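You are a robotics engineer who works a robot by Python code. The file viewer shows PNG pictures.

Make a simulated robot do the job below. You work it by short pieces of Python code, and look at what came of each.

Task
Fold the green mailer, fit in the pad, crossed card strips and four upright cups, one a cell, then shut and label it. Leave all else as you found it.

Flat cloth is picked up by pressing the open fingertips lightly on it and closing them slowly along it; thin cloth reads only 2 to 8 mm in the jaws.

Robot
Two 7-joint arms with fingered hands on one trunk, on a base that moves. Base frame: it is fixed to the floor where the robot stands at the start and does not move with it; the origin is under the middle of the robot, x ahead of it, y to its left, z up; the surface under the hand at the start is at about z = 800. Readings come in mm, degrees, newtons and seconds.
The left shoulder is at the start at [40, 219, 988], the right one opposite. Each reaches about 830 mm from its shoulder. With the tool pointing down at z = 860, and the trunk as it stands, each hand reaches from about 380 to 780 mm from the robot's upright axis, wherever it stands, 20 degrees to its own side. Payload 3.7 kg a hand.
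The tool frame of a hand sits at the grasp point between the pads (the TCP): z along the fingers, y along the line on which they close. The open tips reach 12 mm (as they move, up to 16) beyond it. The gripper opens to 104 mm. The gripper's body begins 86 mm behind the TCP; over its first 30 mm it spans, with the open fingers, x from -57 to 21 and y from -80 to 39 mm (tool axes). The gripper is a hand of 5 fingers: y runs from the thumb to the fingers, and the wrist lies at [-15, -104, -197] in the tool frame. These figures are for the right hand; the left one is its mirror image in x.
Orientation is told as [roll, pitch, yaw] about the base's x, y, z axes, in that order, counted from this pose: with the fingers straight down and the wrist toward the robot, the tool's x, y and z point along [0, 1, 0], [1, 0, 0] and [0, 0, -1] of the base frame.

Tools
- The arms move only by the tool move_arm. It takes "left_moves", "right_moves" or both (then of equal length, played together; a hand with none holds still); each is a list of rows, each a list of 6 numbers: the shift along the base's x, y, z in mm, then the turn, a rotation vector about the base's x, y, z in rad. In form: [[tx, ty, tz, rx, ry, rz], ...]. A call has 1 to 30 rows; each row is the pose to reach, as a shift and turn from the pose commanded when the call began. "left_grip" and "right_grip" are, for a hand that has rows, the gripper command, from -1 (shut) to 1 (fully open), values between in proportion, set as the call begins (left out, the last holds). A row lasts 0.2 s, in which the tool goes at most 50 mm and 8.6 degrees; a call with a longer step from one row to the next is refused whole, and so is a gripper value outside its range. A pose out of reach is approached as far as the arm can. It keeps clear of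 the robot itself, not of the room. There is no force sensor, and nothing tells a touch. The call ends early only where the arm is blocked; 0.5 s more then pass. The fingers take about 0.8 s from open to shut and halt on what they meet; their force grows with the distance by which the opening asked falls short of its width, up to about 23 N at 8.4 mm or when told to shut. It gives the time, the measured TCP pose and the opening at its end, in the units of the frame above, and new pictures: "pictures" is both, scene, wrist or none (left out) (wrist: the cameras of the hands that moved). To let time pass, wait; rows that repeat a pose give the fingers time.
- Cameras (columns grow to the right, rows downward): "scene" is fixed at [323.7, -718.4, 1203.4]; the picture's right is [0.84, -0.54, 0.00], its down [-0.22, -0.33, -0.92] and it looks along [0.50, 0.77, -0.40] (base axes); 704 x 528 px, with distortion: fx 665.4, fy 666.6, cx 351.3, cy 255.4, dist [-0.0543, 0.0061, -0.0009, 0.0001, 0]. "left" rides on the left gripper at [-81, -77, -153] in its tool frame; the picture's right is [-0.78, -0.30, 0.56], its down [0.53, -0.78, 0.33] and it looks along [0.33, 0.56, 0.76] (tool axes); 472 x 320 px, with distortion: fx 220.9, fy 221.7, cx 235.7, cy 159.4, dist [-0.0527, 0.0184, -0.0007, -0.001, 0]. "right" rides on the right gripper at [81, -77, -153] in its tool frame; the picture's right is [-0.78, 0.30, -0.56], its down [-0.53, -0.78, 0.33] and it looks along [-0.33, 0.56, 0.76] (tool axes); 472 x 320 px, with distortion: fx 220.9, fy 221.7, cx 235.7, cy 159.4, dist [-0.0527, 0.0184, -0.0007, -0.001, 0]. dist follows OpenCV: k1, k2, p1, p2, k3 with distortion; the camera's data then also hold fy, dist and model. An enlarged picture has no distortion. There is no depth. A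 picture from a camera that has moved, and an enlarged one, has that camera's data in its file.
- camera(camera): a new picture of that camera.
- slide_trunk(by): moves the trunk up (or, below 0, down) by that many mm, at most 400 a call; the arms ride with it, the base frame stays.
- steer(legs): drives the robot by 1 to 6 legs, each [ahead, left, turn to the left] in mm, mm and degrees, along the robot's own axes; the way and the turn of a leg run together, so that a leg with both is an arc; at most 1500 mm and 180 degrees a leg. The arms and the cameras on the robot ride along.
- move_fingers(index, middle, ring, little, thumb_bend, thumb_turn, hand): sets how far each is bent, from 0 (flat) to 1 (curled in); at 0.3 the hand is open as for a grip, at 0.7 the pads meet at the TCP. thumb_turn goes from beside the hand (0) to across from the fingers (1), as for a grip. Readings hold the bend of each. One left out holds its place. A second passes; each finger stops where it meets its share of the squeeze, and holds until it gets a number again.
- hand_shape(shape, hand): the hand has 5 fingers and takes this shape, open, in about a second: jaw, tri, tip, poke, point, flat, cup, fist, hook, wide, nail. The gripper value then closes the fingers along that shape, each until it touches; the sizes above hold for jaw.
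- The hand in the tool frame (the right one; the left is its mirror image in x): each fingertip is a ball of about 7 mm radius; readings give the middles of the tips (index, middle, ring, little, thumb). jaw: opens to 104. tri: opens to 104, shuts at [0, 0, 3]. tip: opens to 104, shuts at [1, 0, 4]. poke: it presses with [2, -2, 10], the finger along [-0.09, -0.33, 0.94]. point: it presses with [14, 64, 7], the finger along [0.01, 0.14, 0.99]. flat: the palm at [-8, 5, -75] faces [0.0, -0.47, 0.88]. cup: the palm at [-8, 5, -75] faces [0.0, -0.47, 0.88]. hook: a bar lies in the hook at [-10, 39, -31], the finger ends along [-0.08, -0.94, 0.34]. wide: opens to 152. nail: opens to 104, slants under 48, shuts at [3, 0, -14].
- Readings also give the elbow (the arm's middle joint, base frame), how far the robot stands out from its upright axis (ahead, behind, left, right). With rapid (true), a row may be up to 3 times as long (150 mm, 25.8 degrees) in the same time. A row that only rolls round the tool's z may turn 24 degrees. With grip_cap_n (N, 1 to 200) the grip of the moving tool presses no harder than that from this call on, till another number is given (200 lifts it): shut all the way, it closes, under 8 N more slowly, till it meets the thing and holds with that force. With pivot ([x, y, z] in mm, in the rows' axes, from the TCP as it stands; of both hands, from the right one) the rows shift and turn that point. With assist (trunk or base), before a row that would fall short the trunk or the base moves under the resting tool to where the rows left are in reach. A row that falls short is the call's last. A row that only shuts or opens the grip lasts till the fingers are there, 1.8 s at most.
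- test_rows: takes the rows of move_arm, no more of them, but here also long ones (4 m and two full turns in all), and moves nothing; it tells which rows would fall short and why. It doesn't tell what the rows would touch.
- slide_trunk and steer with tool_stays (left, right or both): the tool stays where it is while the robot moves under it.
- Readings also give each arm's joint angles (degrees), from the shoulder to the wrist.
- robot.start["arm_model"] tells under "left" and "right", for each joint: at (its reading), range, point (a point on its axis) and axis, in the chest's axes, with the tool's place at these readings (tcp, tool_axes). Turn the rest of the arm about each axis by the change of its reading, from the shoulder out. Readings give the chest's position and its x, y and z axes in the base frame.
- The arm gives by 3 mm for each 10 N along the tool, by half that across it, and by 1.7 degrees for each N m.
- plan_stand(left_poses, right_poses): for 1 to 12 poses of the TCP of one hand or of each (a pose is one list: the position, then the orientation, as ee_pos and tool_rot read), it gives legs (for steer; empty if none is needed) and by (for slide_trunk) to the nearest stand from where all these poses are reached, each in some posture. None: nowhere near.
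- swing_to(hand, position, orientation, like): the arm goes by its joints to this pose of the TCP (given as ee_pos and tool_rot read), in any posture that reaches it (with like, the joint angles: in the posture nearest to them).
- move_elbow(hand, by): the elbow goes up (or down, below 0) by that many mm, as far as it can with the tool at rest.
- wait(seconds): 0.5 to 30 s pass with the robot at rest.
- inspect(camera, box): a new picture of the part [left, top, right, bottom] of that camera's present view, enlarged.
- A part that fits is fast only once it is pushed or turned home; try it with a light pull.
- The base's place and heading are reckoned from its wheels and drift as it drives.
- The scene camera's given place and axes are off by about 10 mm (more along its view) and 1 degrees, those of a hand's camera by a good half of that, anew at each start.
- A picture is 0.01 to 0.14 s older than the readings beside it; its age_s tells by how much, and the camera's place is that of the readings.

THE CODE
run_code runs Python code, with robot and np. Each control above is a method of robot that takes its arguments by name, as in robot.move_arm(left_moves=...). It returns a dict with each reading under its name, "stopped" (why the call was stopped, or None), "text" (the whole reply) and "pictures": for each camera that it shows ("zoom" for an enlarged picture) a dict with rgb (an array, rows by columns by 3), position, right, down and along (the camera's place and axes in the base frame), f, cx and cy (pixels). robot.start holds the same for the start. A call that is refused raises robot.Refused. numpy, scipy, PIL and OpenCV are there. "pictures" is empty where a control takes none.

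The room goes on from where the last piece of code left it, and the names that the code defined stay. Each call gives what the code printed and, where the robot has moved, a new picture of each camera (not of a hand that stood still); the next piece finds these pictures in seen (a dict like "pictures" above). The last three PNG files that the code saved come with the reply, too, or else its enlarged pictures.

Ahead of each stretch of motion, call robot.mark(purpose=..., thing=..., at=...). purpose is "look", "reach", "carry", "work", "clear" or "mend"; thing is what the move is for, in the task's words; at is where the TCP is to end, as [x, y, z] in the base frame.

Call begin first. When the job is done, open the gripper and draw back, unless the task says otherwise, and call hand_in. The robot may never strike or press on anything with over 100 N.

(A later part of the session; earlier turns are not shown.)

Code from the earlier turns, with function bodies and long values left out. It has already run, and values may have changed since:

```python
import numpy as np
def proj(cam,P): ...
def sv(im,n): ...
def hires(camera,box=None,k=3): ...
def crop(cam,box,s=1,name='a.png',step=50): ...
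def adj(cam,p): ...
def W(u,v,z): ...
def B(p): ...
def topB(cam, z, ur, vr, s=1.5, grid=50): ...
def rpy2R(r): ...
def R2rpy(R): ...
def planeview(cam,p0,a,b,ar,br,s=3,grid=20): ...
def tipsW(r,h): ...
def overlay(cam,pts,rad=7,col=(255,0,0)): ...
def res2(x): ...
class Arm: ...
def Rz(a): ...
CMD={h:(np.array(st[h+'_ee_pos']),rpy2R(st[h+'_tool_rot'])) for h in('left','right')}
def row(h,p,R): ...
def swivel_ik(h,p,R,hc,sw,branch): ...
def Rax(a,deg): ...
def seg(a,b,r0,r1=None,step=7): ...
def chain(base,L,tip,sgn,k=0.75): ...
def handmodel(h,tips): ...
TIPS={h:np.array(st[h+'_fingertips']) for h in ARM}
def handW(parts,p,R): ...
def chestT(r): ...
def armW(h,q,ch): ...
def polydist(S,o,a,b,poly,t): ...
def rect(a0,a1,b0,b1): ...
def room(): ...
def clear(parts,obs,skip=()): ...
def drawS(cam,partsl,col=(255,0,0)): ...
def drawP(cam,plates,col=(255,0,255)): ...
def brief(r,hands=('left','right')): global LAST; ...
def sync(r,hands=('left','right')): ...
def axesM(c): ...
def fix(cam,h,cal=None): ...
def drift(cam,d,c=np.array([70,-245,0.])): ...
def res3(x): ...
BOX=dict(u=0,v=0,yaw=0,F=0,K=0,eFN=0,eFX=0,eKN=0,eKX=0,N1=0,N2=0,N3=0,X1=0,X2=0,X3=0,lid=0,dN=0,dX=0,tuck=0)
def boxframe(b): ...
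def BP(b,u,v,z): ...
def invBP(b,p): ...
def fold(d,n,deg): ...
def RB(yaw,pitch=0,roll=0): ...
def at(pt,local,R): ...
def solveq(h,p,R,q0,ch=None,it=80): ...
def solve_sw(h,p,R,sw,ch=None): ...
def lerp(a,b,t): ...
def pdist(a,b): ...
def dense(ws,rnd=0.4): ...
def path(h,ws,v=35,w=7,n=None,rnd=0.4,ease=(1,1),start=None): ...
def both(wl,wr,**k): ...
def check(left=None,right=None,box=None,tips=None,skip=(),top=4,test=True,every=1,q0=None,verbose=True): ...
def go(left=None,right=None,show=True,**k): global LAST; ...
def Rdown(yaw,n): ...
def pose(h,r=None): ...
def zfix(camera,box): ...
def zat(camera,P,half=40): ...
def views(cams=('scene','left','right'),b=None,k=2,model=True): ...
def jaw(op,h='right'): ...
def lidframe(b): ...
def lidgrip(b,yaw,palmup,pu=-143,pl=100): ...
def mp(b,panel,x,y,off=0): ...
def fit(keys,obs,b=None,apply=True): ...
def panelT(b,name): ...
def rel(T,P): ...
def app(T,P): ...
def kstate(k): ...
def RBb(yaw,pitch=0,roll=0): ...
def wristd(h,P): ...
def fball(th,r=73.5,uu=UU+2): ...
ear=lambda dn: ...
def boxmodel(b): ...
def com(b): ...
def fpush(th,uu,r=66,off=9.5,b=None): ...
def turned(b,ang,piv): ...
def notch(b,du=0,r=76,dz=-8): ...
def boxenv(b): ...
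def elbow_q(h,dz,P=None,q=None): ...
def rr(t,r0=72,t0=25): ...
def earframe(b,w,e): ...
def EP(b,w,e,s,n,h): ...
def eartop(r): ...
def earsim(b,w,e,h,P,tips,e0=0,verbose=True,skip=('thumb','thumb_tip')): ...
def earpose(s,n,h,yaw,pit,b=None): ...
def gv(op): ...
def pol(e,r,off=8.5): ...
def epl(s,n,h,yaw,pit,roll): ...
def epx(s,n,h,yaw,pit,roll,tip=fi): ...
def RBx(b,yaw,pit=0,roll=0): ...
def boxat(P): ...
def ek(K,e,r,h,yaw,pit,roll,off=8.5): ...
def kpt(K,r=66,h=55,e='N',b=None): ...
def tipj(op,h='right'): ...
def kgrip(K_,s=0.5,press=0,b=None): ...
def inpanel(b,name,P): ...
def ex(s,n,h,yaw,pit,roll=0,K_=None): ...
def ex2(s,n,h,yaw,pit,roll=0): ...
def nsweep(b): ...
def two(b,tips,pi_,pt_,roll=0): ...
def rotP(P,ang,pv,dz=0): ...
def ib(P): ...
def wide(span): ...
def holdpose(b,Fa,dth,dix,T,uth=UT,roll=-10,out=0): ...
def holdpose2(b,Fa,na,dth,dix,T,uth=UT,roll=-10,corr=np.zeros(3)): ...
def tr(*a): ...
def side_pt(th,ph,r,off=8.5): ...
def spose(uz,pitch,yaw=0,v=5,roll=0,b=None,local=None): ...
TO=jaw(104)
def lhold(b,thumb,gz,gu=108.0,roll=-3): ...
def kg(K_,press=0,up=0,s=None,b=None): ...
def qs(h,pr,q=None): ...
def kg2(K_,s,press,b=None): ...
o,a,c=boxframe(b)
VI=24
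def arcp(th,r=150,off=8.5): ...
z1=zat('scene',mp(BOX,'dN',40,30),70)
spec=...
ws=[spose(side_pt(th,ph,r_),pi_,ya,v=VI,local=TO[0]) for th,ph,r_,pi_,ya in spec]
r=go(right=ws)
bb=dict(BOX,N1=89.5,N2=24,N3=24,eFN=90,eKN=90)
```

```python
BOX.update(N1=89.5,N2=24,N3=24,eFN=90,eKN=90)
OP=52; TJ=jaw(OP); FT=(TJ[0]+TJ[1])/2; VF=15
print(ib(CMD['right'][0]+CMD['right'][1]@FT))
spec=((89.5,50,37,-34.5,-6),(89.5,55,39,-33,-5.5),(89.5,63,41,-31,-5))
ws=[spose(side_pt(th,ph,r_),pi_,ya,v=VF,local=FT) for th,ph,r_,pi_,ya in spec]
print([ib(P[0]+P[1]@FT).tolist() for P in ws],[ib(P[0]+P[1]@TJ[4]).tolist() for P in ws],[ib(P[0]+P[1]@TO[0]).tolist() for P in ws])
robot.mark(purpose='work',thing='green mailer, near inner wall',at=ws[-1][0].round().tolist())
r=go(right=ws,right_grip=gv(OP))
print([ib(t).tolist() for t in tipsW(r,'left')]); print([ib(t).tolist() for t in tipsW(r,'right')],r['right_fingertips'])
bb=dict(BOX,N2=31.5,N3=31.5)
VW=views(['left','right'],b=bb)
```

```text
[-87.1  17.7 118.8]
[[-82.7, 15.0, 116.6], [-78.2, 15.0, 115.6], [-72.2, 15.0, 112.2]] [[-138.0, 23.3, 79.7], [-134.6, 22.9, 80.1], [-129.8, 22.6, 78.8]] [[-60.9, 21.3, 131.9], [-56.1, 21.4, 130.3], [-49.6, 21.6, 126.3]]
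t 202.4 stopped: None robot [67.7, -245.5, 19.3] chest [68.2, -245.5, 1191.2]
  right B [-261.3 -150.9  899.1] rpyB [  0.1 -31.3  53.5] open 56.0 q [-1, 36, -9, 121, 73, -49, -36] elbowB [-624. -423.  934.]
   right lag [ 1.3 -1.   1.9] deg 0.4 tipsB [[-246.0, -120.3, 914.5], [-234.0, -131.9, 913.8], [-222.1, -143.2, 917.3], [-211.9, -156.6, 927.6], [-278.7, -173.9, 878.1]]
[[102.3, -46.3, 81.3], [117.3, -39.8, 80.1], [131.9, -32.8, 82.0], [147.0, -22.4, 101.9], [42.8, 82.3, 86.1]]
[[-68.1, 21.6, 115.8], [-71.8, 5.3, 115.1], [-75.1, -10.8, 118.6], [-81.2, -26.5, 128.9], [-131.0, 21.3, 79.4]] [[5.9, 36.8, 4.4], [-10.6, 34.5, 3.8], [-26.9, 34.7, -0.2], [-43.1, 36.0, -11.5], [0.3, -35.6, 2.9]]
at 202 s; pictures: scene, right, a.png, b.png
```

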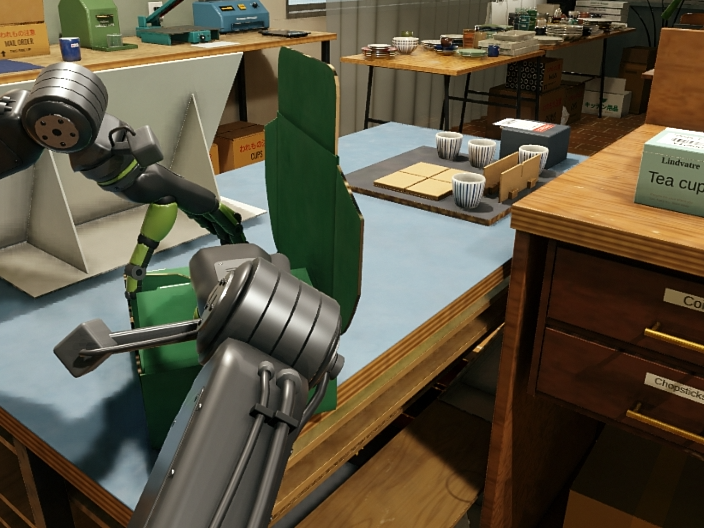

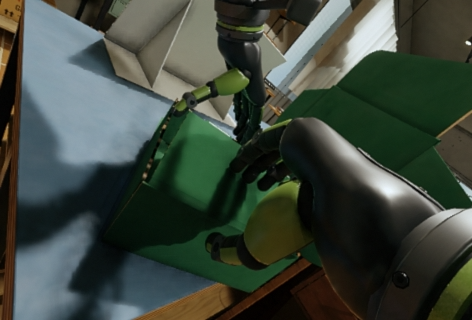

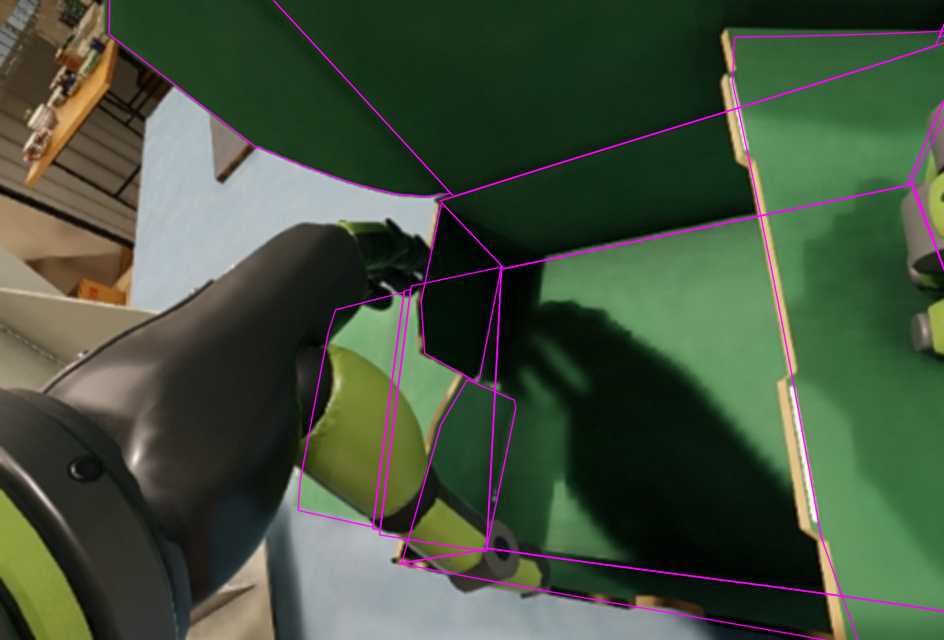

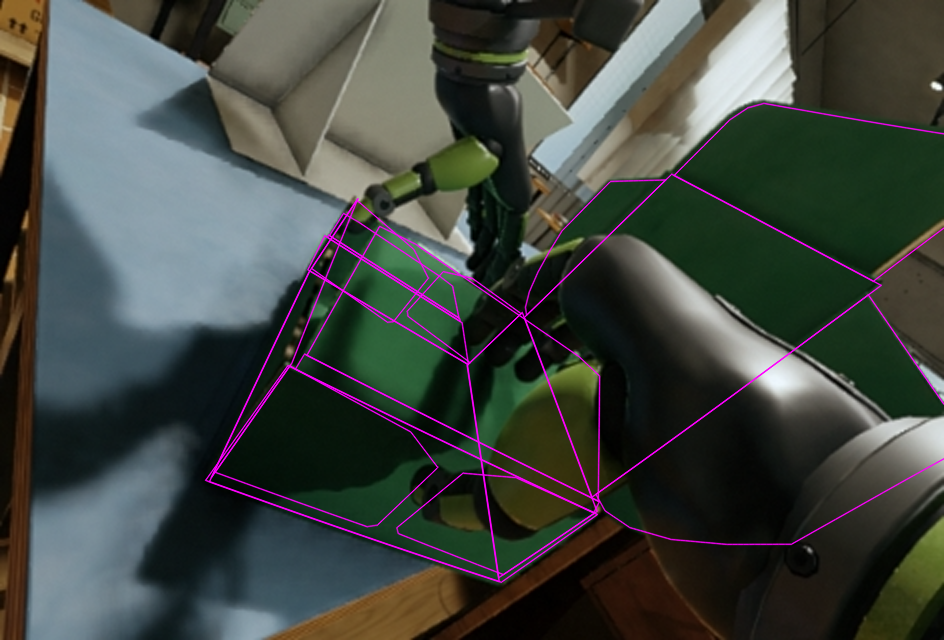

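```python
spec=((72,42,-29,-4.5),(85,42,-26,-4),(100,43,-22,-3),(114,45.5,-17,-2),(126,50,-12.5,-1),(136,56,-8,0),(141,59,-6,0))
ws=[spose(side_pt(89.5,ph,r_),pi_,ya,v=VF,local=FT) for ph,r_,pi_,ya in spec]
print([ib(P[0]+P[1]@FT).tolist() for P in ws],[ib(P[0]+P[1]@TJ[4]).tolist() for P in ws])
check(right=ws,box=[dict(BOX,N2=s_[0]/2,N3=s_[0]/2) for s_ in spec],tips=dict(right=TJ),top=8,skip=('index_tip','middle_tip','ring_tip','eKX','F'))
robot.mark(purpose='work',thing='green mailer, near inner wall',at=ws[-1][0].round().tolist())
r=go(right=ws)
print([ib(t).tolist() for t in tipsW(r,'left')]); print([ib(t).tolist() for t in tipsW(r,'right')],r['right_fingertips'])
bb=dict(BOX,N2=70.5,N3=70.5)
VW=views(b=bb)
```

```text
[[-67.1, 15.0, 106.9], [-62.6, 15.0, 97.5], [-59.2, 15.0, 85.7], [-57.5, 15.0, 73.4], [-56.6, 15.0, 61.1], [-56.7, 15.0, 48.7], [-57.8, 15.0, 42.3]] [[-125.9, 22.1, 75.5], [-123.1, 21.7, 69.3], [-121.6, 20.8, 61.8], [-121.8, 19.7, 55.0], [-122.2, 18.6, 47.8], [-123.2, 17.5, 40.6], [-124.6, 17.5, 36.5]]
7 rows; closest: [(4.8, 'r:thumb_tip', 'N1', 2), (4.9, 'r:middle', 'N3', 6), (5.1, 'r:index', 'N3', 6), (7.6, 'r:thumb_tip', 'eFN', 2), (8.0, 'r:ring', 'N3', 6), (8.2, 'r:thumb', 'N1', 3), (10.1, 'r:thumb_tip', 'N2', 0), (11.0, 'r:little_tip', 'N3', 6)]
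  arm: [(65.7, 'l:cam', 'r:palm', 1), (66.3, 'l:cam', 'r:index', 0)]
   right q [17, 34, -26, 112, 57, -70, -23] elbow [-543. -407.  941.]
   ['every row is in reach']
t 204.2 stopped: None robot [67.7, -245.5, 19.3] chest [69.0, -246.5, 1190.3]
  right B [-252.5 -144.1  843.7] rpyB [ 0.1 -5.9 58.4] open 52.3 q [18, 34, -26, 113, 57, -70, -23] elbowB [-541. -411.  943.]
   right lag [ 2.  -2.2  2.4] deg 0.1 tipsB [[-239.9, -111.8, 843.1], [-224.5, -120.7, 843.0], [-211.5, -128.9, 847.4], [-197.9, -138.2, 859.2], [-269.7, -172.5, 837.9]]
[[102.6, -46.3, 81.6], [117.5, -39.8, 80.4], [132.1, -32.7, 82.3], [147.2, -22.2, 102.2], [43.2, 83.1, 85.3]]
[[-57.7, 20.9, 44.4], [-57.2, 3.1, 44.3], [-57.4, -12.2, 48.7], [-58.2, -28.8, 60.5], [-125.0, 14.4, 39.2]] [[6.2, 33.9, 4.1], [-11.6, 34.4, 4.2], [-26.9, 34.7, -0.2], [-43.4, 35.1, -12.0], [-0.3, -33.6, 2.4]]
at 204 s; pictures: scene, right, a.png, b.png, c.png
```

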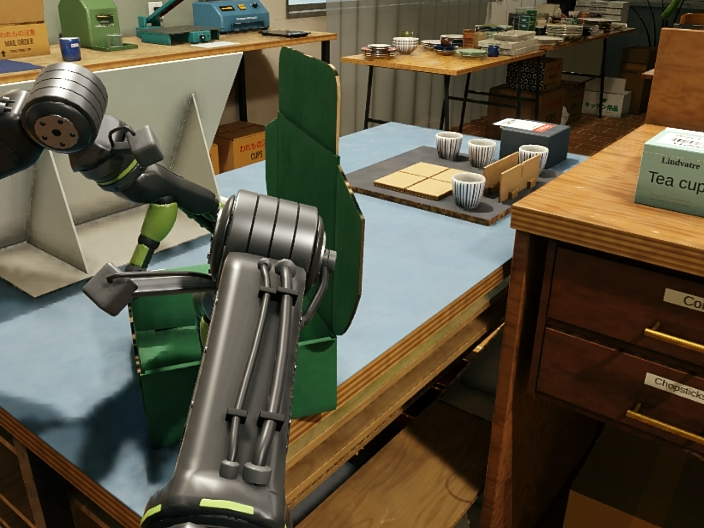

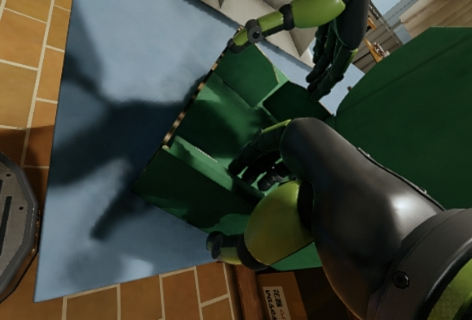

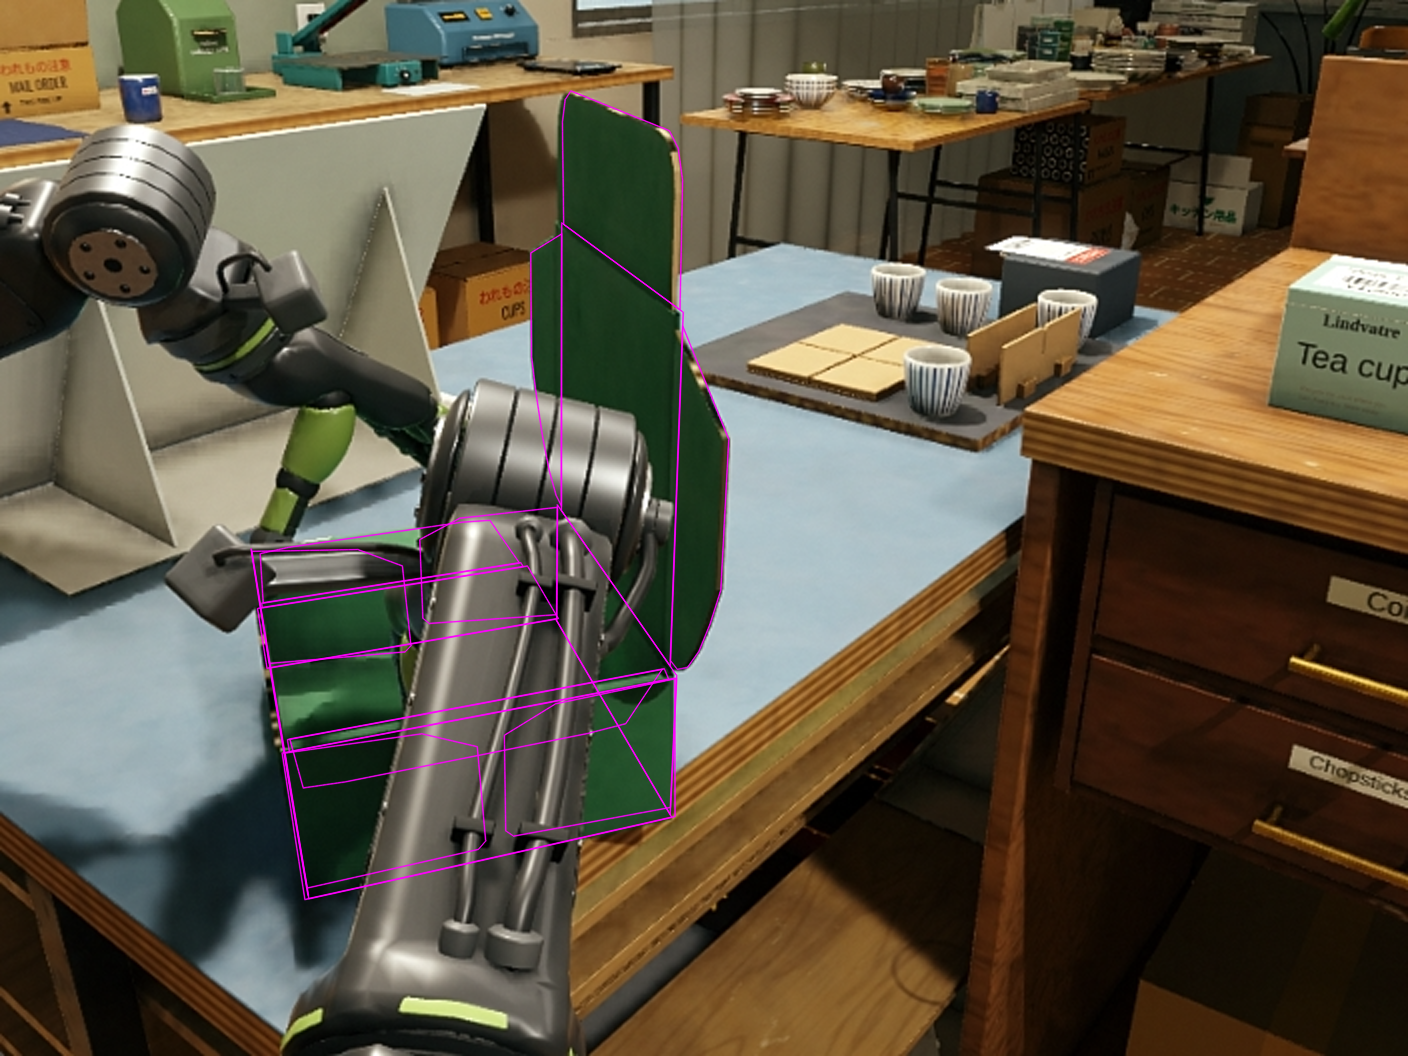

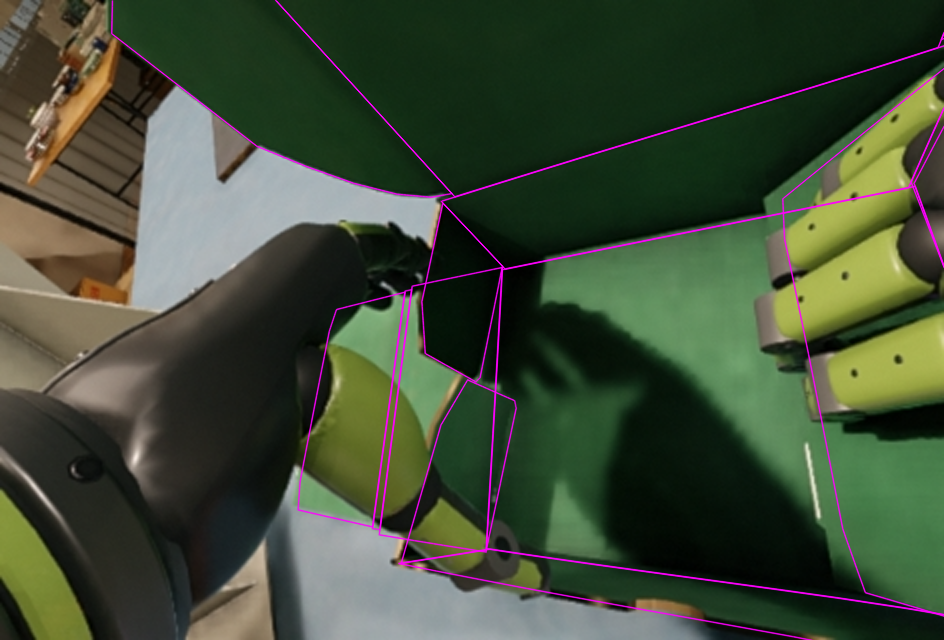

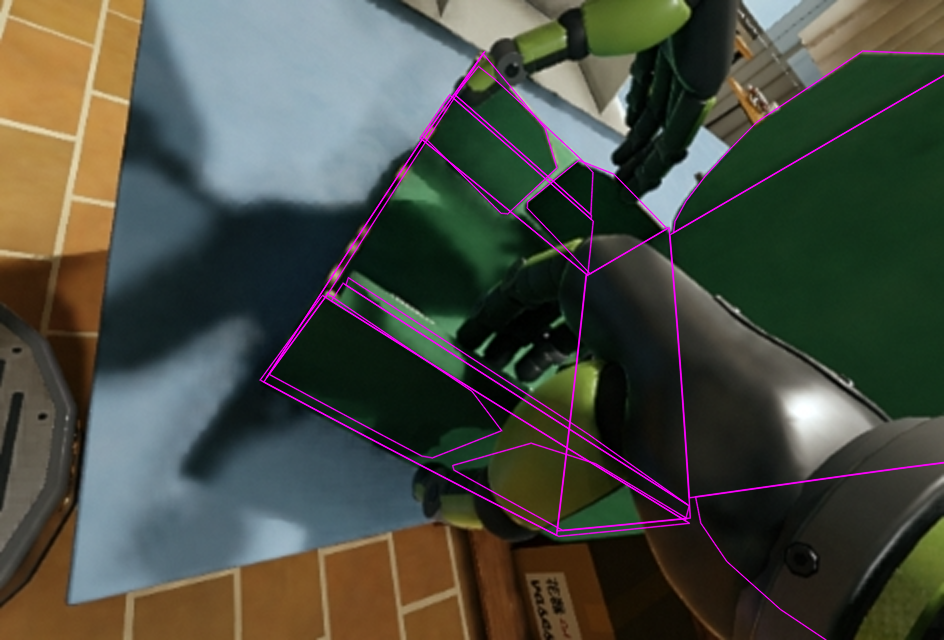

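```python
b=dict(BOX)
def tcpb(u,v,z,yaw=0,pitch=0,roll=0,b=None):
    b=b or BOX; return BP(b,u,v,z),RB(b['yaw']+yaw,pitch,roll)
print(ib(CMD['right'][0]))
ws=[tcpb(-96,17.5,36,0,-3),tcpb(-101,17.5,31,0,-1),tcpb(-103,17.5,29,0,0)]
ws+= [ws[-1]]*5
robot.mark(purpose='work',thing='green mailer, near inner wall',at=ws[-1][0].round().tolist())
r=go(right=ws,right_grip=-1)
print(r['text'])
print([ib(t).tolist() for t in tipsW(r,'left')]); print([ib(t).tolist() for t in tipsW(r,'right')],r['right_fingertips'])
bb=dict(BOX,N2=88,N3=88)
VW=views(b=bb)
```

```text
[-91.   17.5  42.6]
t 206.4 stopped: None robot [67.7, -245.5, 19.3] chest [68.6, -246.1, 1191.4]
  right B [-260.3 -154.7  826.7] rpyB [ 0.4  0.1 58.5] open 32.3 q [19, 34, -28, 112, 55, -74, -21] elbowB [-537. -410.  945.]
   right lag [ 0.5 -2.6 -1. ] deg 0.4 tipsB [[-252.4, -129.3, 822.9], [-236.9, -137.0, 823.9], [-222.8, -147.5, 827.0], [-209.1, -152.3, 838.5], [-266.5, -162.9, 826.5]]
clock: 206.4
left_ee_pos: [542.9, -57.0, 878.5]
left_tool_rot: [-3.0, 1.2, 14.3]
left_opening: 128.2
left_shape: wide
left_bend: [0.24, 0.23, 0.22, 0.14, 0.0, 1.0]
left_fingertips: [[-5.6, 70.2, -4.0], [10.7, 71.1, -3.7], [26.8, 71.2, -6.5], [43.9, 68.2, -27.2], [-1.2, -71.5, -6.3]]
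left_joint angles: [43.9, 15.6, -52.9, 100.3, 19.2, -88.5, 51.5]
left_elbow: [223.0, 113.4, 975.9]
right_ee_pos: [507.3, -234.7, 826.7]
right_tool_rot: [0.4, 0.1, 77.9]
right_opening: 32.3
right_shape: jaw
right_bend: [0.55, 0.55, 0.56, 0.55, 0.63, 1.0]
right_fingertips: [[6.5, 25.8, 3.8], [-10.7, 27.4, 2.7], [-28.2, 25.8, -0.5], [-42.3, 28.9, -12.1], [1.0, -10.2, 0.2]]
right_joint angles: [19.3, 34.4, -28.5, 111.8, 54.7, -74.4, -20.8]
right_elbow: [331.5, -567.8, 945.4]
right joints allow a turn about the tool's z of: [120.0, -180.0]
trunk travel left (down, up): [-428.0, 44.0]
robot x, y, heading: [67.7, -245.5, 19.3]
stands out: [598.0, 324.0, 358.0, 468.0]
chest position: [68.6, -246.1, 1191.4]
chest axes: [[0.9445, 0.3284, -0.0004], [-0.3284, 0.9445, 0.001], [0.0007, -0.0008, 1.0]]
[[102.8, -46.8, 82.6], [117.7, -40.3, 81.4], [132.3, -33.2, 83.4], [147.4, -22.8, 103.2], [43.6, 82.0, 87.7]]
[[-79.2, 22.3, 24.2], [-77.6, 5.1, 25.2], [-79.1, -12.4, 28.3], [-76.0, -26.6, 39.8], [-115.2, 16.7, 27.8]] [[6.5, 25.8, 3.8], [-10.7, 27.4, 2.7], [-28.2, 25.8, -0.5], [-42.3, 28.9, -12.1], [1.0, -10.2, 0.2]]
at 206 s; pictures: scene, right, a.png, b.png, c.png
```

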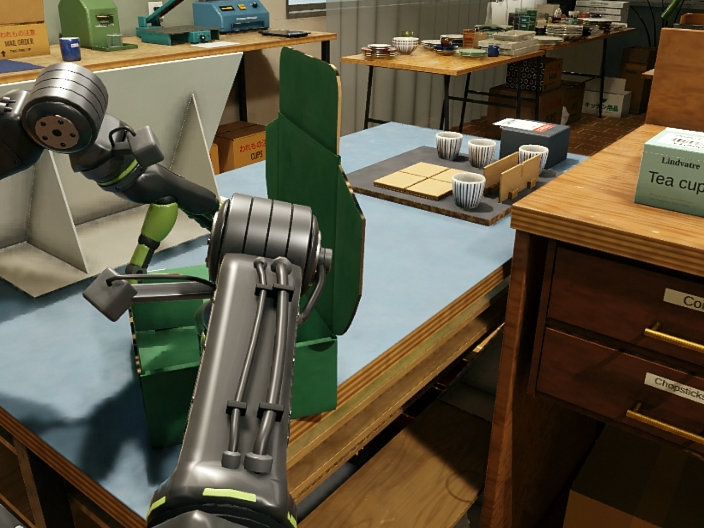

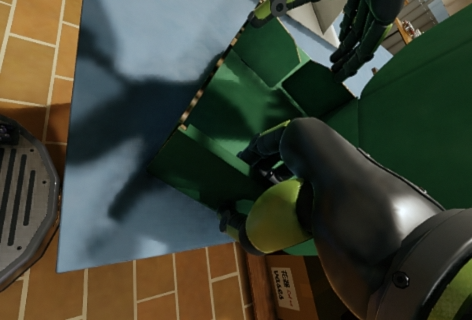

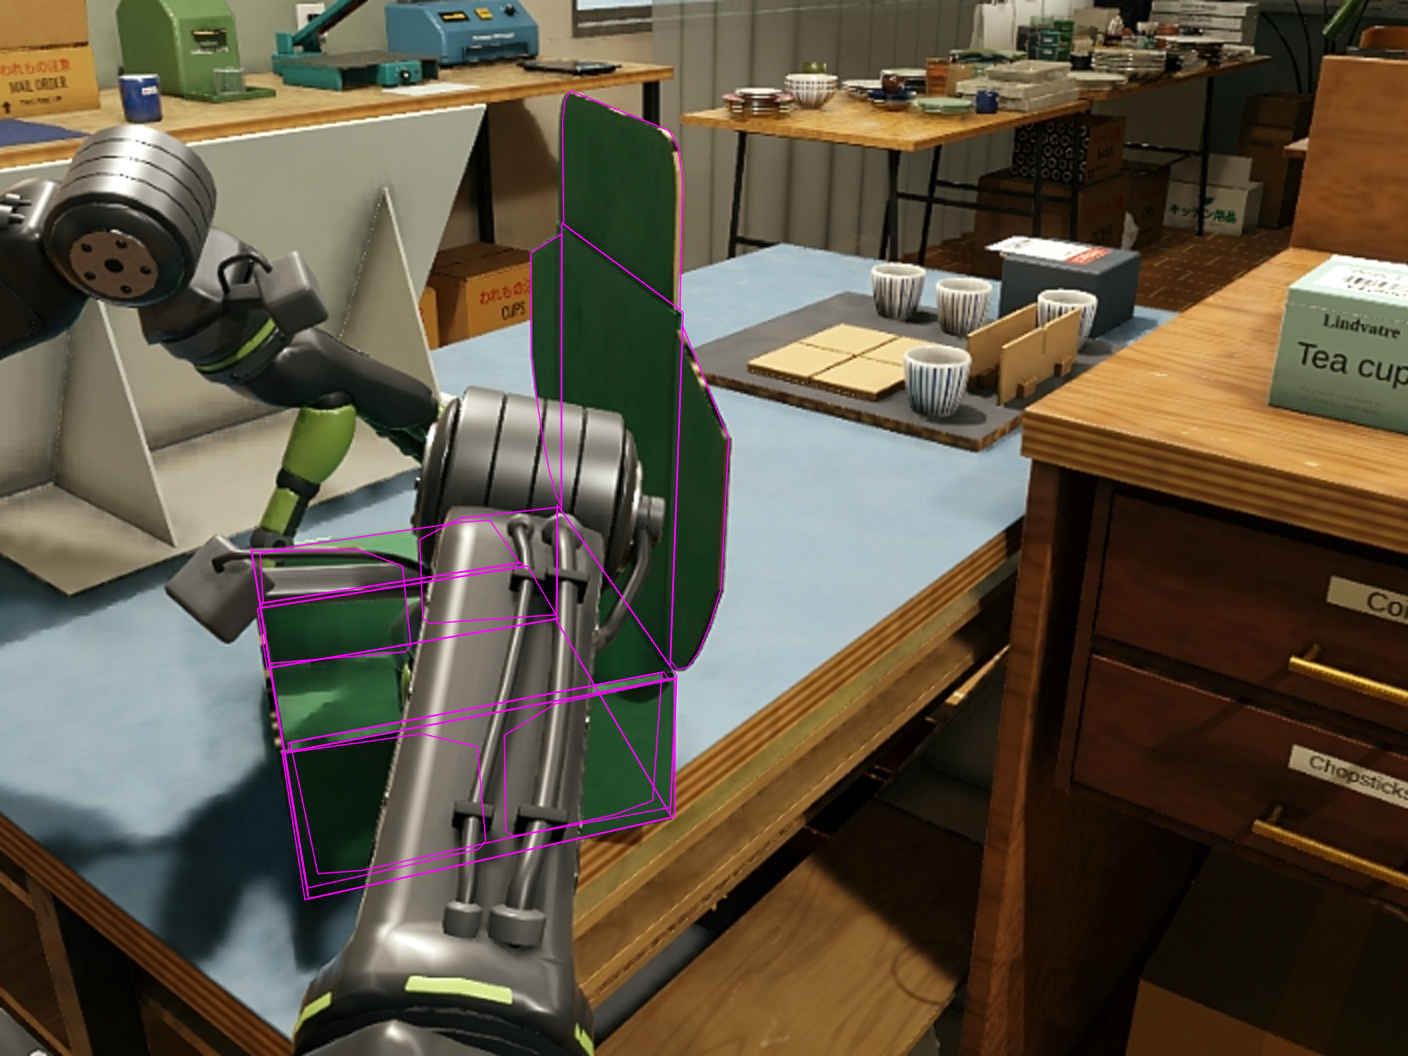

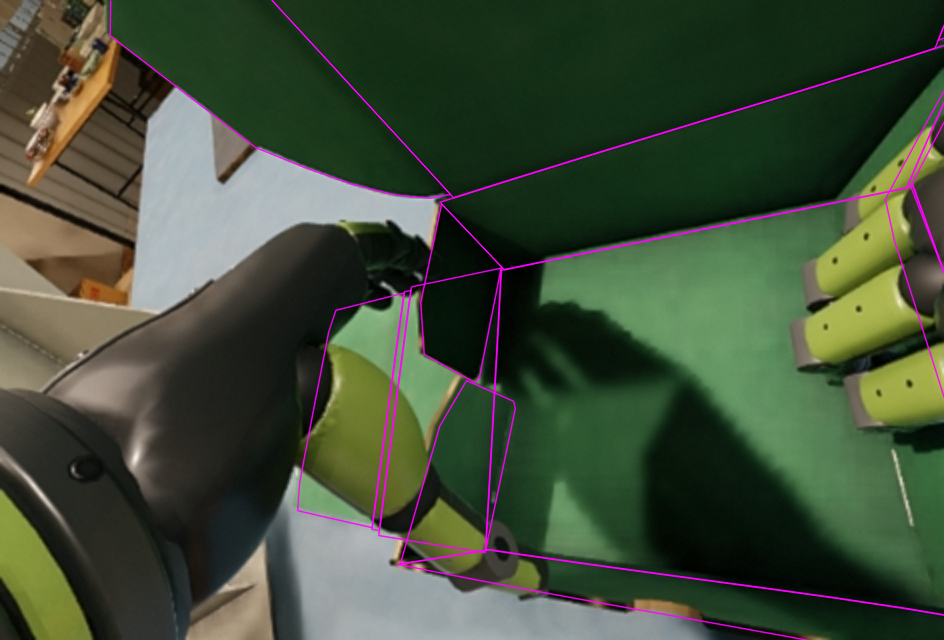

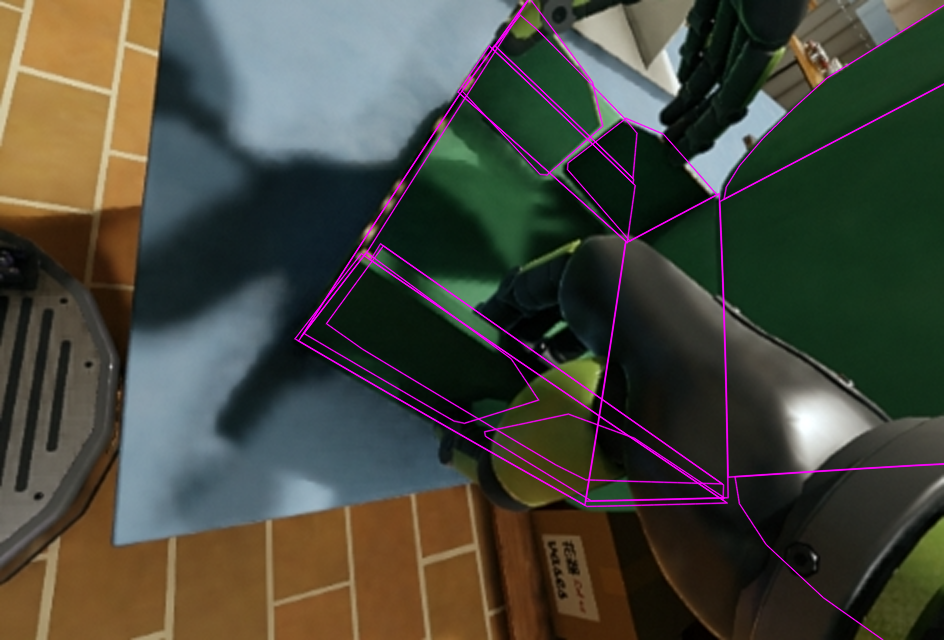

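```python
r=robot.wait(seconds=1.0); brief(r,['right']); print([l for l in r['text'].split('\n') if 'joint' not in l and 'left' not in l])
print([ib(t).tolist() for t in tipsW(r,'right')],r['right_fingertips'])
z1=zat('left',BP(BOX,-85,46,10),40); z2=zat('right',BP(BOX,-100,60,70),45)
sv(z1['rgb'],'a.png'); sv(z2['rgb'],'b.png')
```

```text
t 207.4 stopped: None robot [67.7, -245.5, 19.3] chest [68.3, -246.5, 1191.4]
  right B [-260.9 -156.2  826.9] rpyB [ 0.4  0.2 58.5] open 27.6 q [19, 34, -28, 112, 55, -74, -21] elbowB [-535. -409.  945.]
['clock: 207.4', 'right_ee_pos: [507.2, -236.3, 826.9]', 'right_tool_rot: [0.4, 0.2, 77.9]', 'right_opening: 27.6', 'right_shape: jaw', 'right_bend: [0.58, 0.57, 0.57, 0.59, 0.64, 1.0]', 'right_fingertips: [[5.9, 23.4, 2.9], [-10.9, 24.2, 3.1], [-27.8, 23.3, 0.7], [-42.9, 24.1, -12.2], [1.7, -8.8, 1.1]]', 'right_elbow: [333.2, -566.3, 945.0]', 'robot x, y, heading: [67.7, -245.5, 19.3]', 'stands out: [597.0, 325.0, 357.0, 469.0]', 'chest position: [68.3, -246.5, 1191.4]', 'chest axes: [[0.9445, 0.3285, -0.0001], [-0.3285, 0.9445, 0.0012], [0.0005, -0.0012, 1.0]]']
[[-83.2, 21.4, 25.3], [-82.4, 4.6, 24.9], [-83.2, -12.3, 27.2], [-82.4, -27.5, 40.0], [-115.4, 17.2, 27.1]] [[5.9, 23.4, 2.9], [-10.9, 24.2, 3.1], [-27.8, 23.3, 0.7], [-42.9, 24.1, -12.2], [1.7, -8.8, 1.1]]
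at 208 s; pictures: scene, right, a.png, b.png
```

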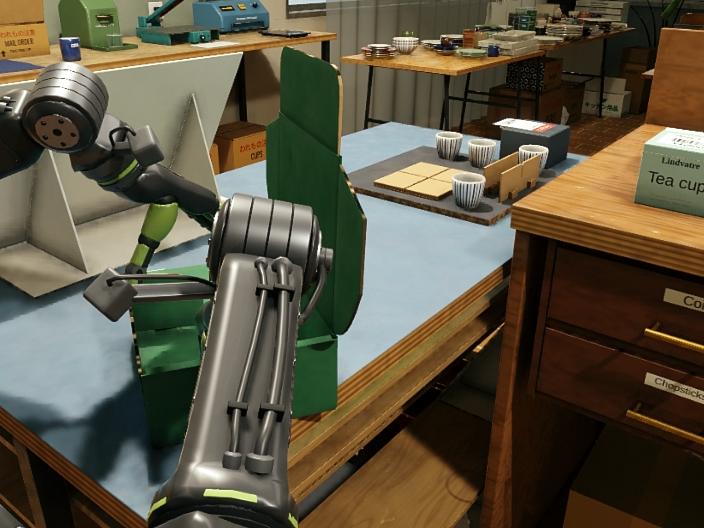

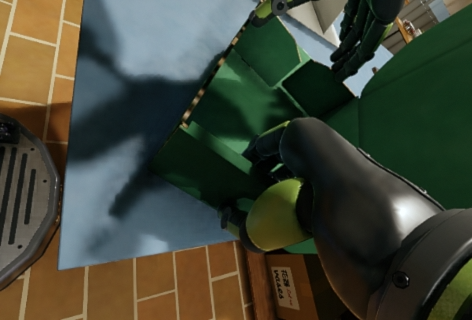

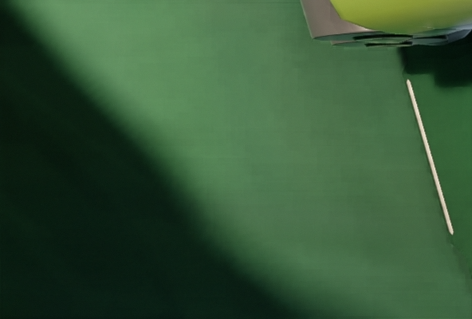

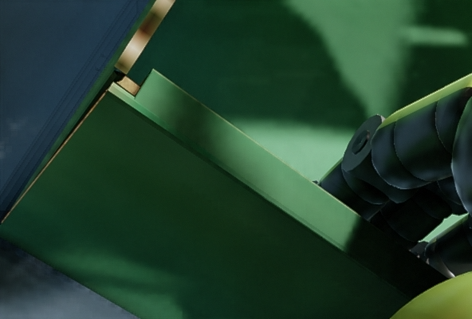

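```python
ws=[tcpb(-101.5,17.5,30,0,0),tcpb(-100.5,17.5,30.5,0,0)]
ws+= [ws[-1]]*5
robot.mark(purpose='work',thing='green mailer, near inner wall',at=ws[-1][0].round().tolist())
r=go(right=ws)
print([l for l in r['text'].split('\n') if 'joint' not in l and 'left' not in l])
print([ib(t).tolist() for t in tipsW(r,'left')]); print([ib(t).tolist() for t in tipsW(r,'right')],r['right_fingertips'])
z1=zat('left',BP(BOX,-85,46,10),70); z2=zat('right',BP(BOX,-100,60,70),45)
sv(z1['rgb'],'a.png'); sv(z2['rgb'],'b.png')
```

```text
t 210.2 stopped: None robot [67.7, -245.5, 19.3] chest [68.9, -246.5, 1191.4]
  right B [-258.6 -154.5  827.7] rpyB [ 0.3  0.4 58.4] open 22.2 q [20, 34, -29, 112, 54, -75, -20] elbowB [-533. -409.  944.]
   right lag [ 0.9 -4.5 -1.5] deg 0.5 tipsB [[-253.6, -134.9, 824.2], [-238.6, -143.1, 824.5], [-224.0, -151.9, 827.6], [-211.7, -159.8, 839.2], [-262.9, -160.1, 827.4]]
['clock: 210.2', 'right_ee_pos: [508.8, -233.9, 827.7]', 'right_tool_rot: [0.3, 0.4, 77.8]', 'right_opening: 22.2', 'right_shape: jaw', 'right_bend: [0.61, 0.61, 0.61, 0.62, 0.65, 1.0]', 'right_fingertips: [[6.0, 19.3, 3.4], [-11.1, 20.2, 3.0], [-28.1, 20.4, -0.2], [-42.7, 20.0, -11.9], [0.7, -7.0, 0.4]]', 'right_elbow: [334.6, -564.9, 943.8]', 'robot x, y, heading: [67.7, -245.5, 19.3]', 'stands out: [598.0, 324.0, 358.0, 468.0]', 'chest position: [68.9, -246.5, 1191.4]', 'chest axes: [[0.9445, 0.3286, -0.0005], [-0.3286, 0.9445, 0.0015], [0.0009, -0.0012, 1.0]]']
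[[102.8, -48.6, 82.5], [118.1, -41.8, 80.1], [132.7, -34.7, 82.1], [147.8, -24.3, 101.9], [45.6, 81.0, 84.5]]
[[-84.6, 20.4, 25.5], [-83.7, 3.3, 25.8], [-83.5, -13.7, 28.9], [-83.8, -28.4, 40.5], [-110.9, 15.1, 28.7]] [[6.0, 19.3, 3.4], [-11.1, 20.2, 3.0], [-28.1, 20.4, -0.2], [-42.7, 20.0, -11.9], [0.7, -7.0, 0.4]]
at 210 s; pictures: scene, right, a.png, b.png
```

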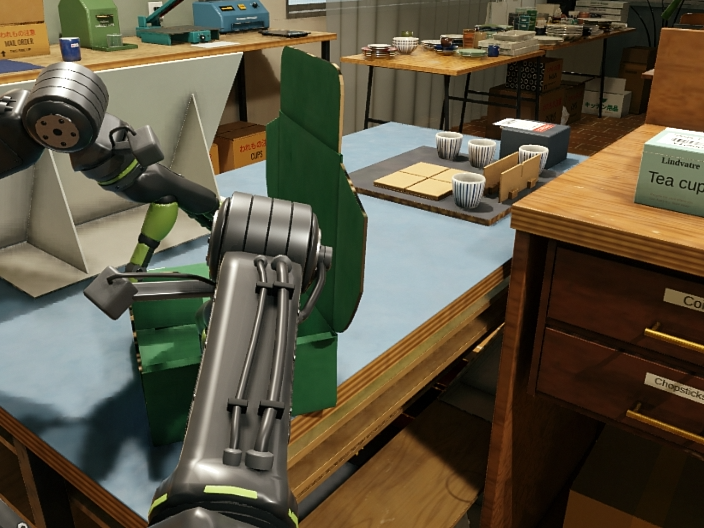

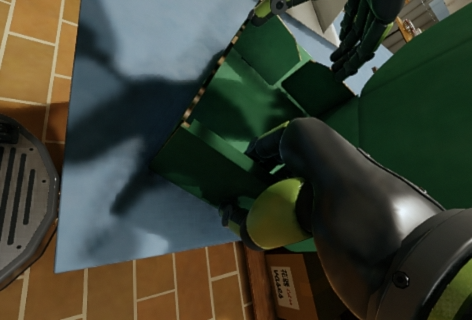

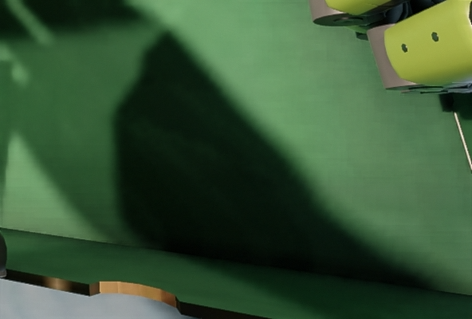

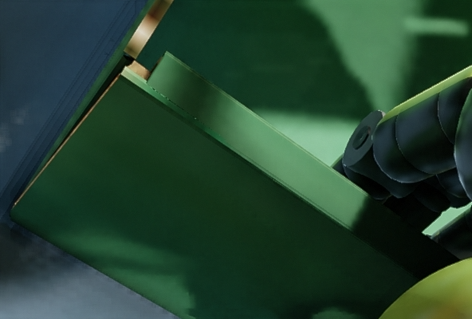

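```python
r=robot.wait(seconds=1.0); brief(r,['right']); print([l for l in r['text'].split('\n') if 'joint' not in l and 'left' not in l])
print([ib(t).tolist() for t in tipsW(r,'left')]); print([ib(t).tolist() for t in tipsW(r,'right')],r['right_fingertips'])
VW=views()
```

```text
t 211.2 stopped: None robot [67.7, -245.5, 19.3] chest [68.8, -246.5, 1191.4]
  right B [-258.6 -154.4  827.6] rpyB [ 0.3  0.4 58.4] open 21.5 q [20, 34, -29, 112, 54, -75, -20] elbowB [-533. -409.  944.]
['clock: 211.2', 'right_ee_pos: [508.8, -233.8, 827.6]', 'right_tool_rot: [0.3, 0.4, 77.8]', 'right_opening: 21.5', 'right_shape: jaw', 'right_bend: [0.62, 0.61, 0.61, 0.62, 0.65, 1.0]', 'right_fingertips: [[6.0, 19.3, 3.4], [-11.1, 20.2, 3.0], [-28.3, 20.2, -1.0], [-42.7, 20.0, -11.9], [0.0, -6.1, 0.2]]', 'right_elbow: [334.6, -564.9, 943.8]', 'robot x, y, heading: [67.7, -245.5, 19.3]', 'stands out: [598.0, 324.0, 358.0, 468.0]', 'chest position: [68.8, -246.5, 1191.4]', 'chest axes: [[0.9444, 0.3287, -0.0004], [-0.3287, 0.9444, 0.0014], [0.0009, -0.0012, 1.0]]']
[[102.4, -49.1, 80.8], [118.3, -41.8, 80.5], [132.9, -34.7, 82.4], [148.0, -24.2, 102.3], [45.8, 81.0, 84.5]]
[[-84.5, 20.4, 25.4], [-83.6, 3.3, 25.7], [-83.6, -13.9, 29.6], [-83.7, -28.3, 40.4], [-109.9, 14.4, 28.7]] [[6.0, 19.3, 3.4], [-11.1, 20.2, 3.0], [-28.3, 20.2, -1.0], [-42.7, 20.0, -11.9], [0.0, -6.1, 0.2]]
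at 211 s; pictures: scene, a.png, b.png, c.png
```

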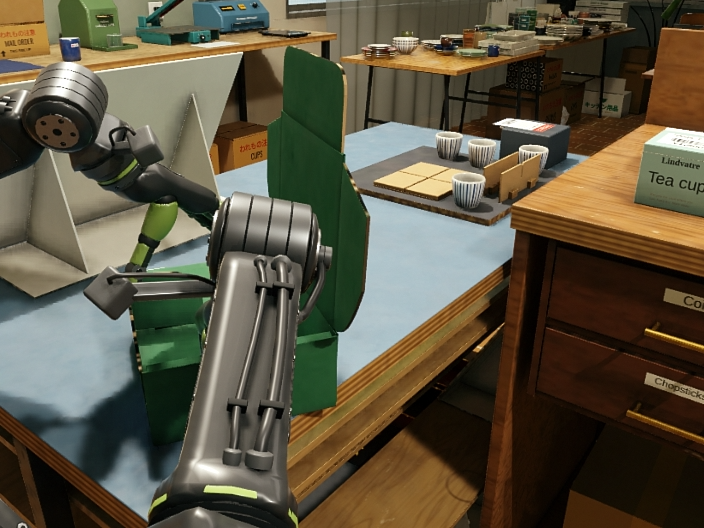

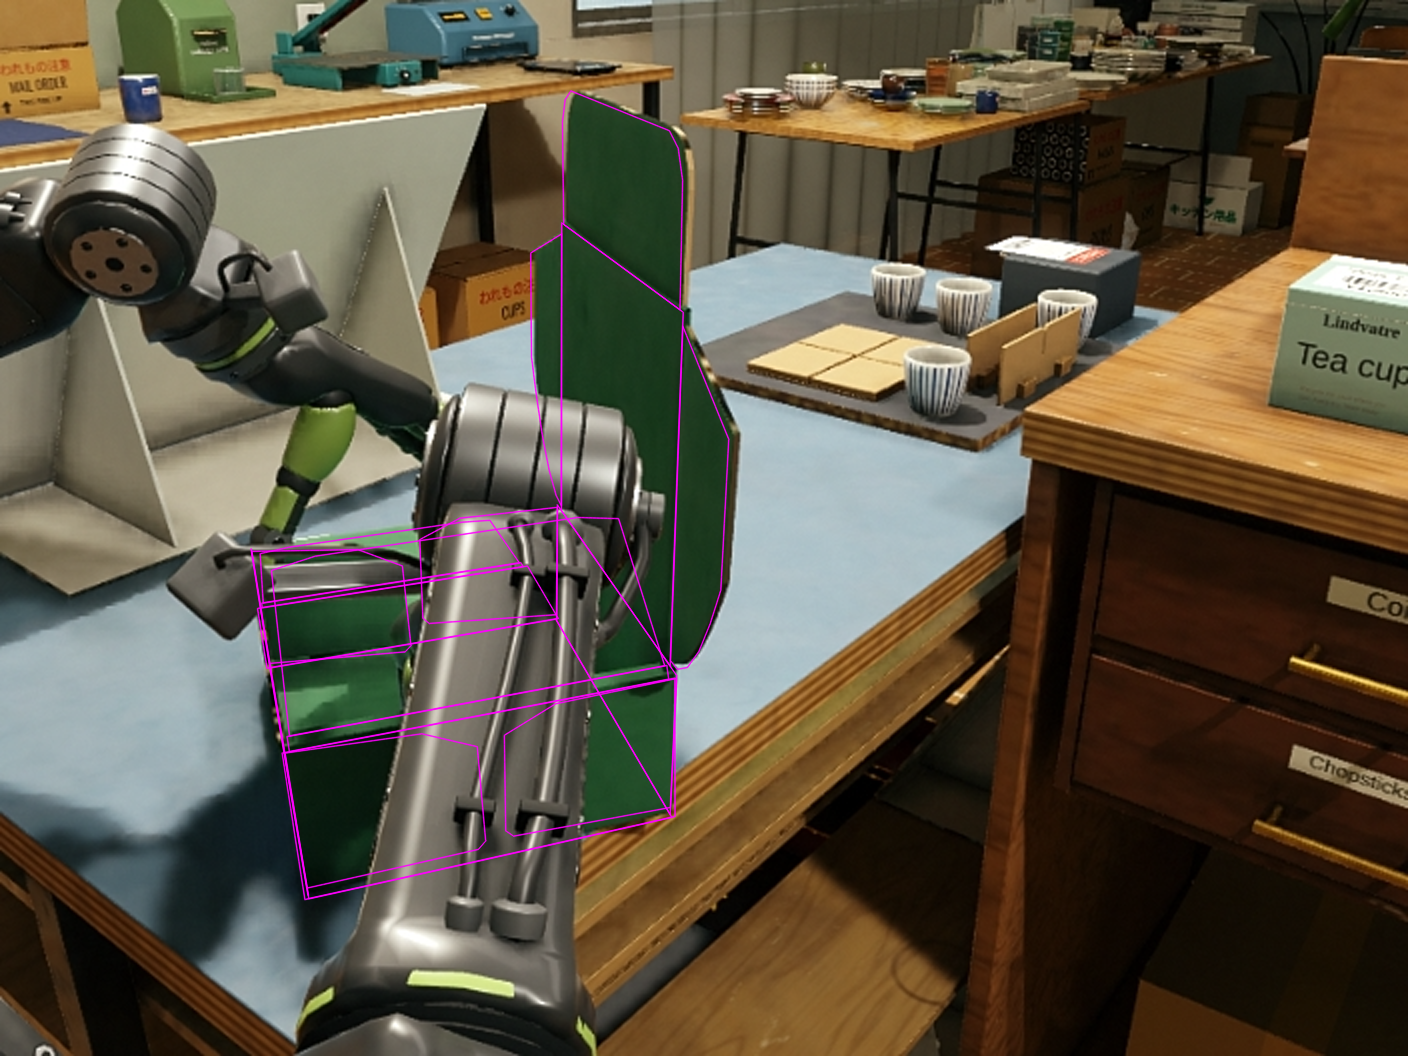

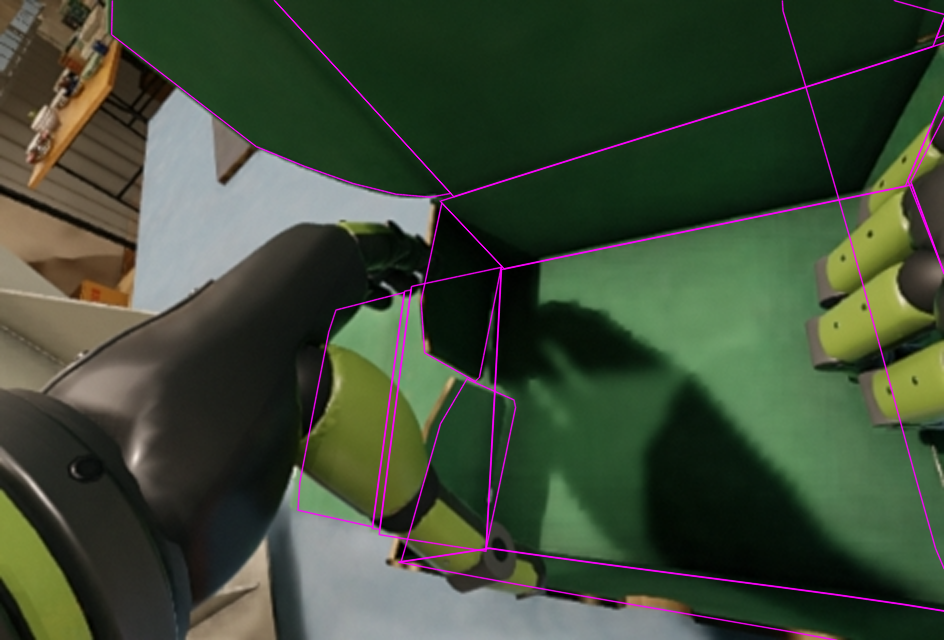

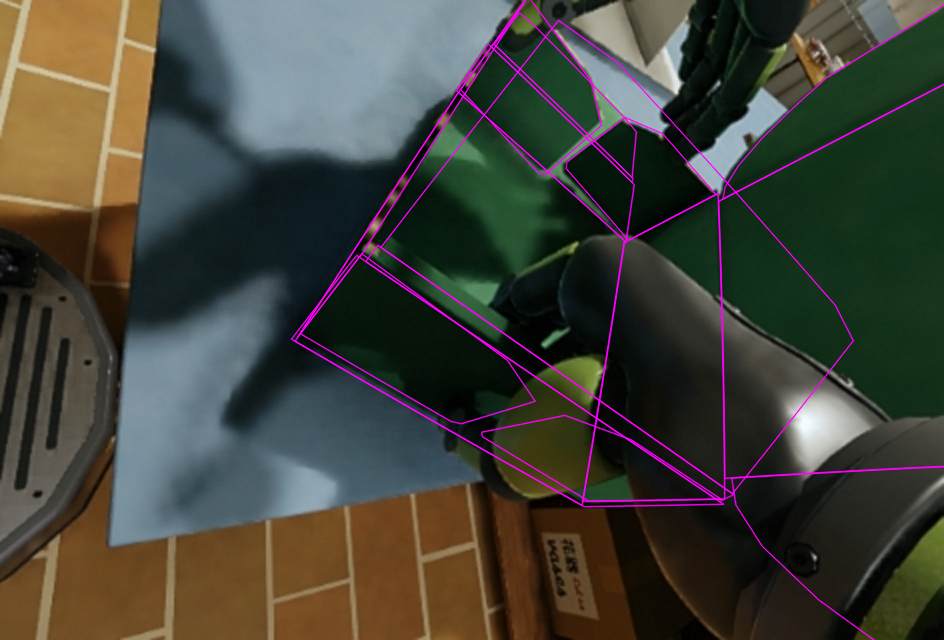

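```python
p,R=CMD['right']; TT=TIPS['right']; pv=p+R@np.array([0,-2.,1.])
ws=[at(pv-dx*a,[0,-2.,1.],RB(BOX['yaw'],pi_,0)) for pi_,dx in ((-3,0.3),(-7,0.7),(-11,1),(-13,1))]
ws+=[ws[-1]]*2
robot.mark(purpose='work',thing='green mailer, near inner wall',at=ws[-1][0].round().tolist())
r=go(right=ws)
print([l for l in r['text'].split('\n') if 'joint' not in l and 'left' not in l])
print([ib(t).tolist() for t in tipsW(r,'left')]); print([ib(t).tolist() for t in tipsW(r,'right')],r['right_fingertips'])
z1=zat('left',BP(BOX,-85,20,10),80); z2=zat('right',BP(BOX,-100,60,70),45)
sv(z1['rgb'],'a.png'); sv(z2['rgb'],'b.png')
```

```text
t 212.9 stopped: None robot [67.7, -245.5, 19.3] chest [69.1, -245.7, 1191.3]
  right B [-260.6 -154.1  825.6] rpyB [  0.2 -11.9  59. ] open 16.7 q [11, 37, -22, 112, 63, -61, -31] elbowB [-575. -423.  941.]
   right lag [-0.5 -3.  -4. ] deg 1.3 tipsB [[-257.6, -137.3, 826.6], [-242.4, -145.5, 827.4], [-228.0, -154.2, 828.6], [-215.2, -161.4, 841.2], [-263.3, -155.7, 825.3]]
['clock: 212.9', 'right_ee_pos: [506.8, -234.2, 825.6]', 'right_tool_rot: [0.2, -11.9, 78.4]', 'right_opening: 16.7', 'right_shape: jaw', 'right_bend: [0.64, 0.64, 0.63, 0.62, 0.75, 1.0]', 'right_fingertips: [[6.1, 15.8, 2.3], [-11.2, 16.8, 1.7], [-28.0, 17.0, 0.4], [-42.7, 20.0, -11.9], [1.5, -2.8, -0.3]]', 'right_elbow: [299.7, -592.5, 940.8]', 'robot x, y, heading: [67.7, -245.5, 19.3]', 'stands out: [599.0, 324.0, 358.0, 481.0]', 'chest position: [69.1, -245.7, 1191.3]', 'chest axes: [[0.9444, 0.3287, -0.0009], [-0.3287, 0.9444, 0.0009], [0.0012, -0.0005, 1.0]]']
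[[104.0, -46.2, 84.3], [119.1, -40.3, 81.6], [133.7, -33.3, 83.6], [148.9, -22.9, 103.4], [47.9, 83.8, 86.3]]
[[-88.7, 22.6, 27.9], [-87.7, 5.3, 28.7], [-87.6, -11.5, 29.9], [-87.0, -26.3, 42.5], [-107.4, 17.8, 26.6]] [[6.1, 15.8, 2.3], [-11.2, 16.8, 1.7], [-28.0, 17.0, 0.4], [-42.7, 20.0, -11.9], [1.5, -2.8, -0.3]]
at 213 s; pictures: scene, right, a.png, b.png
```

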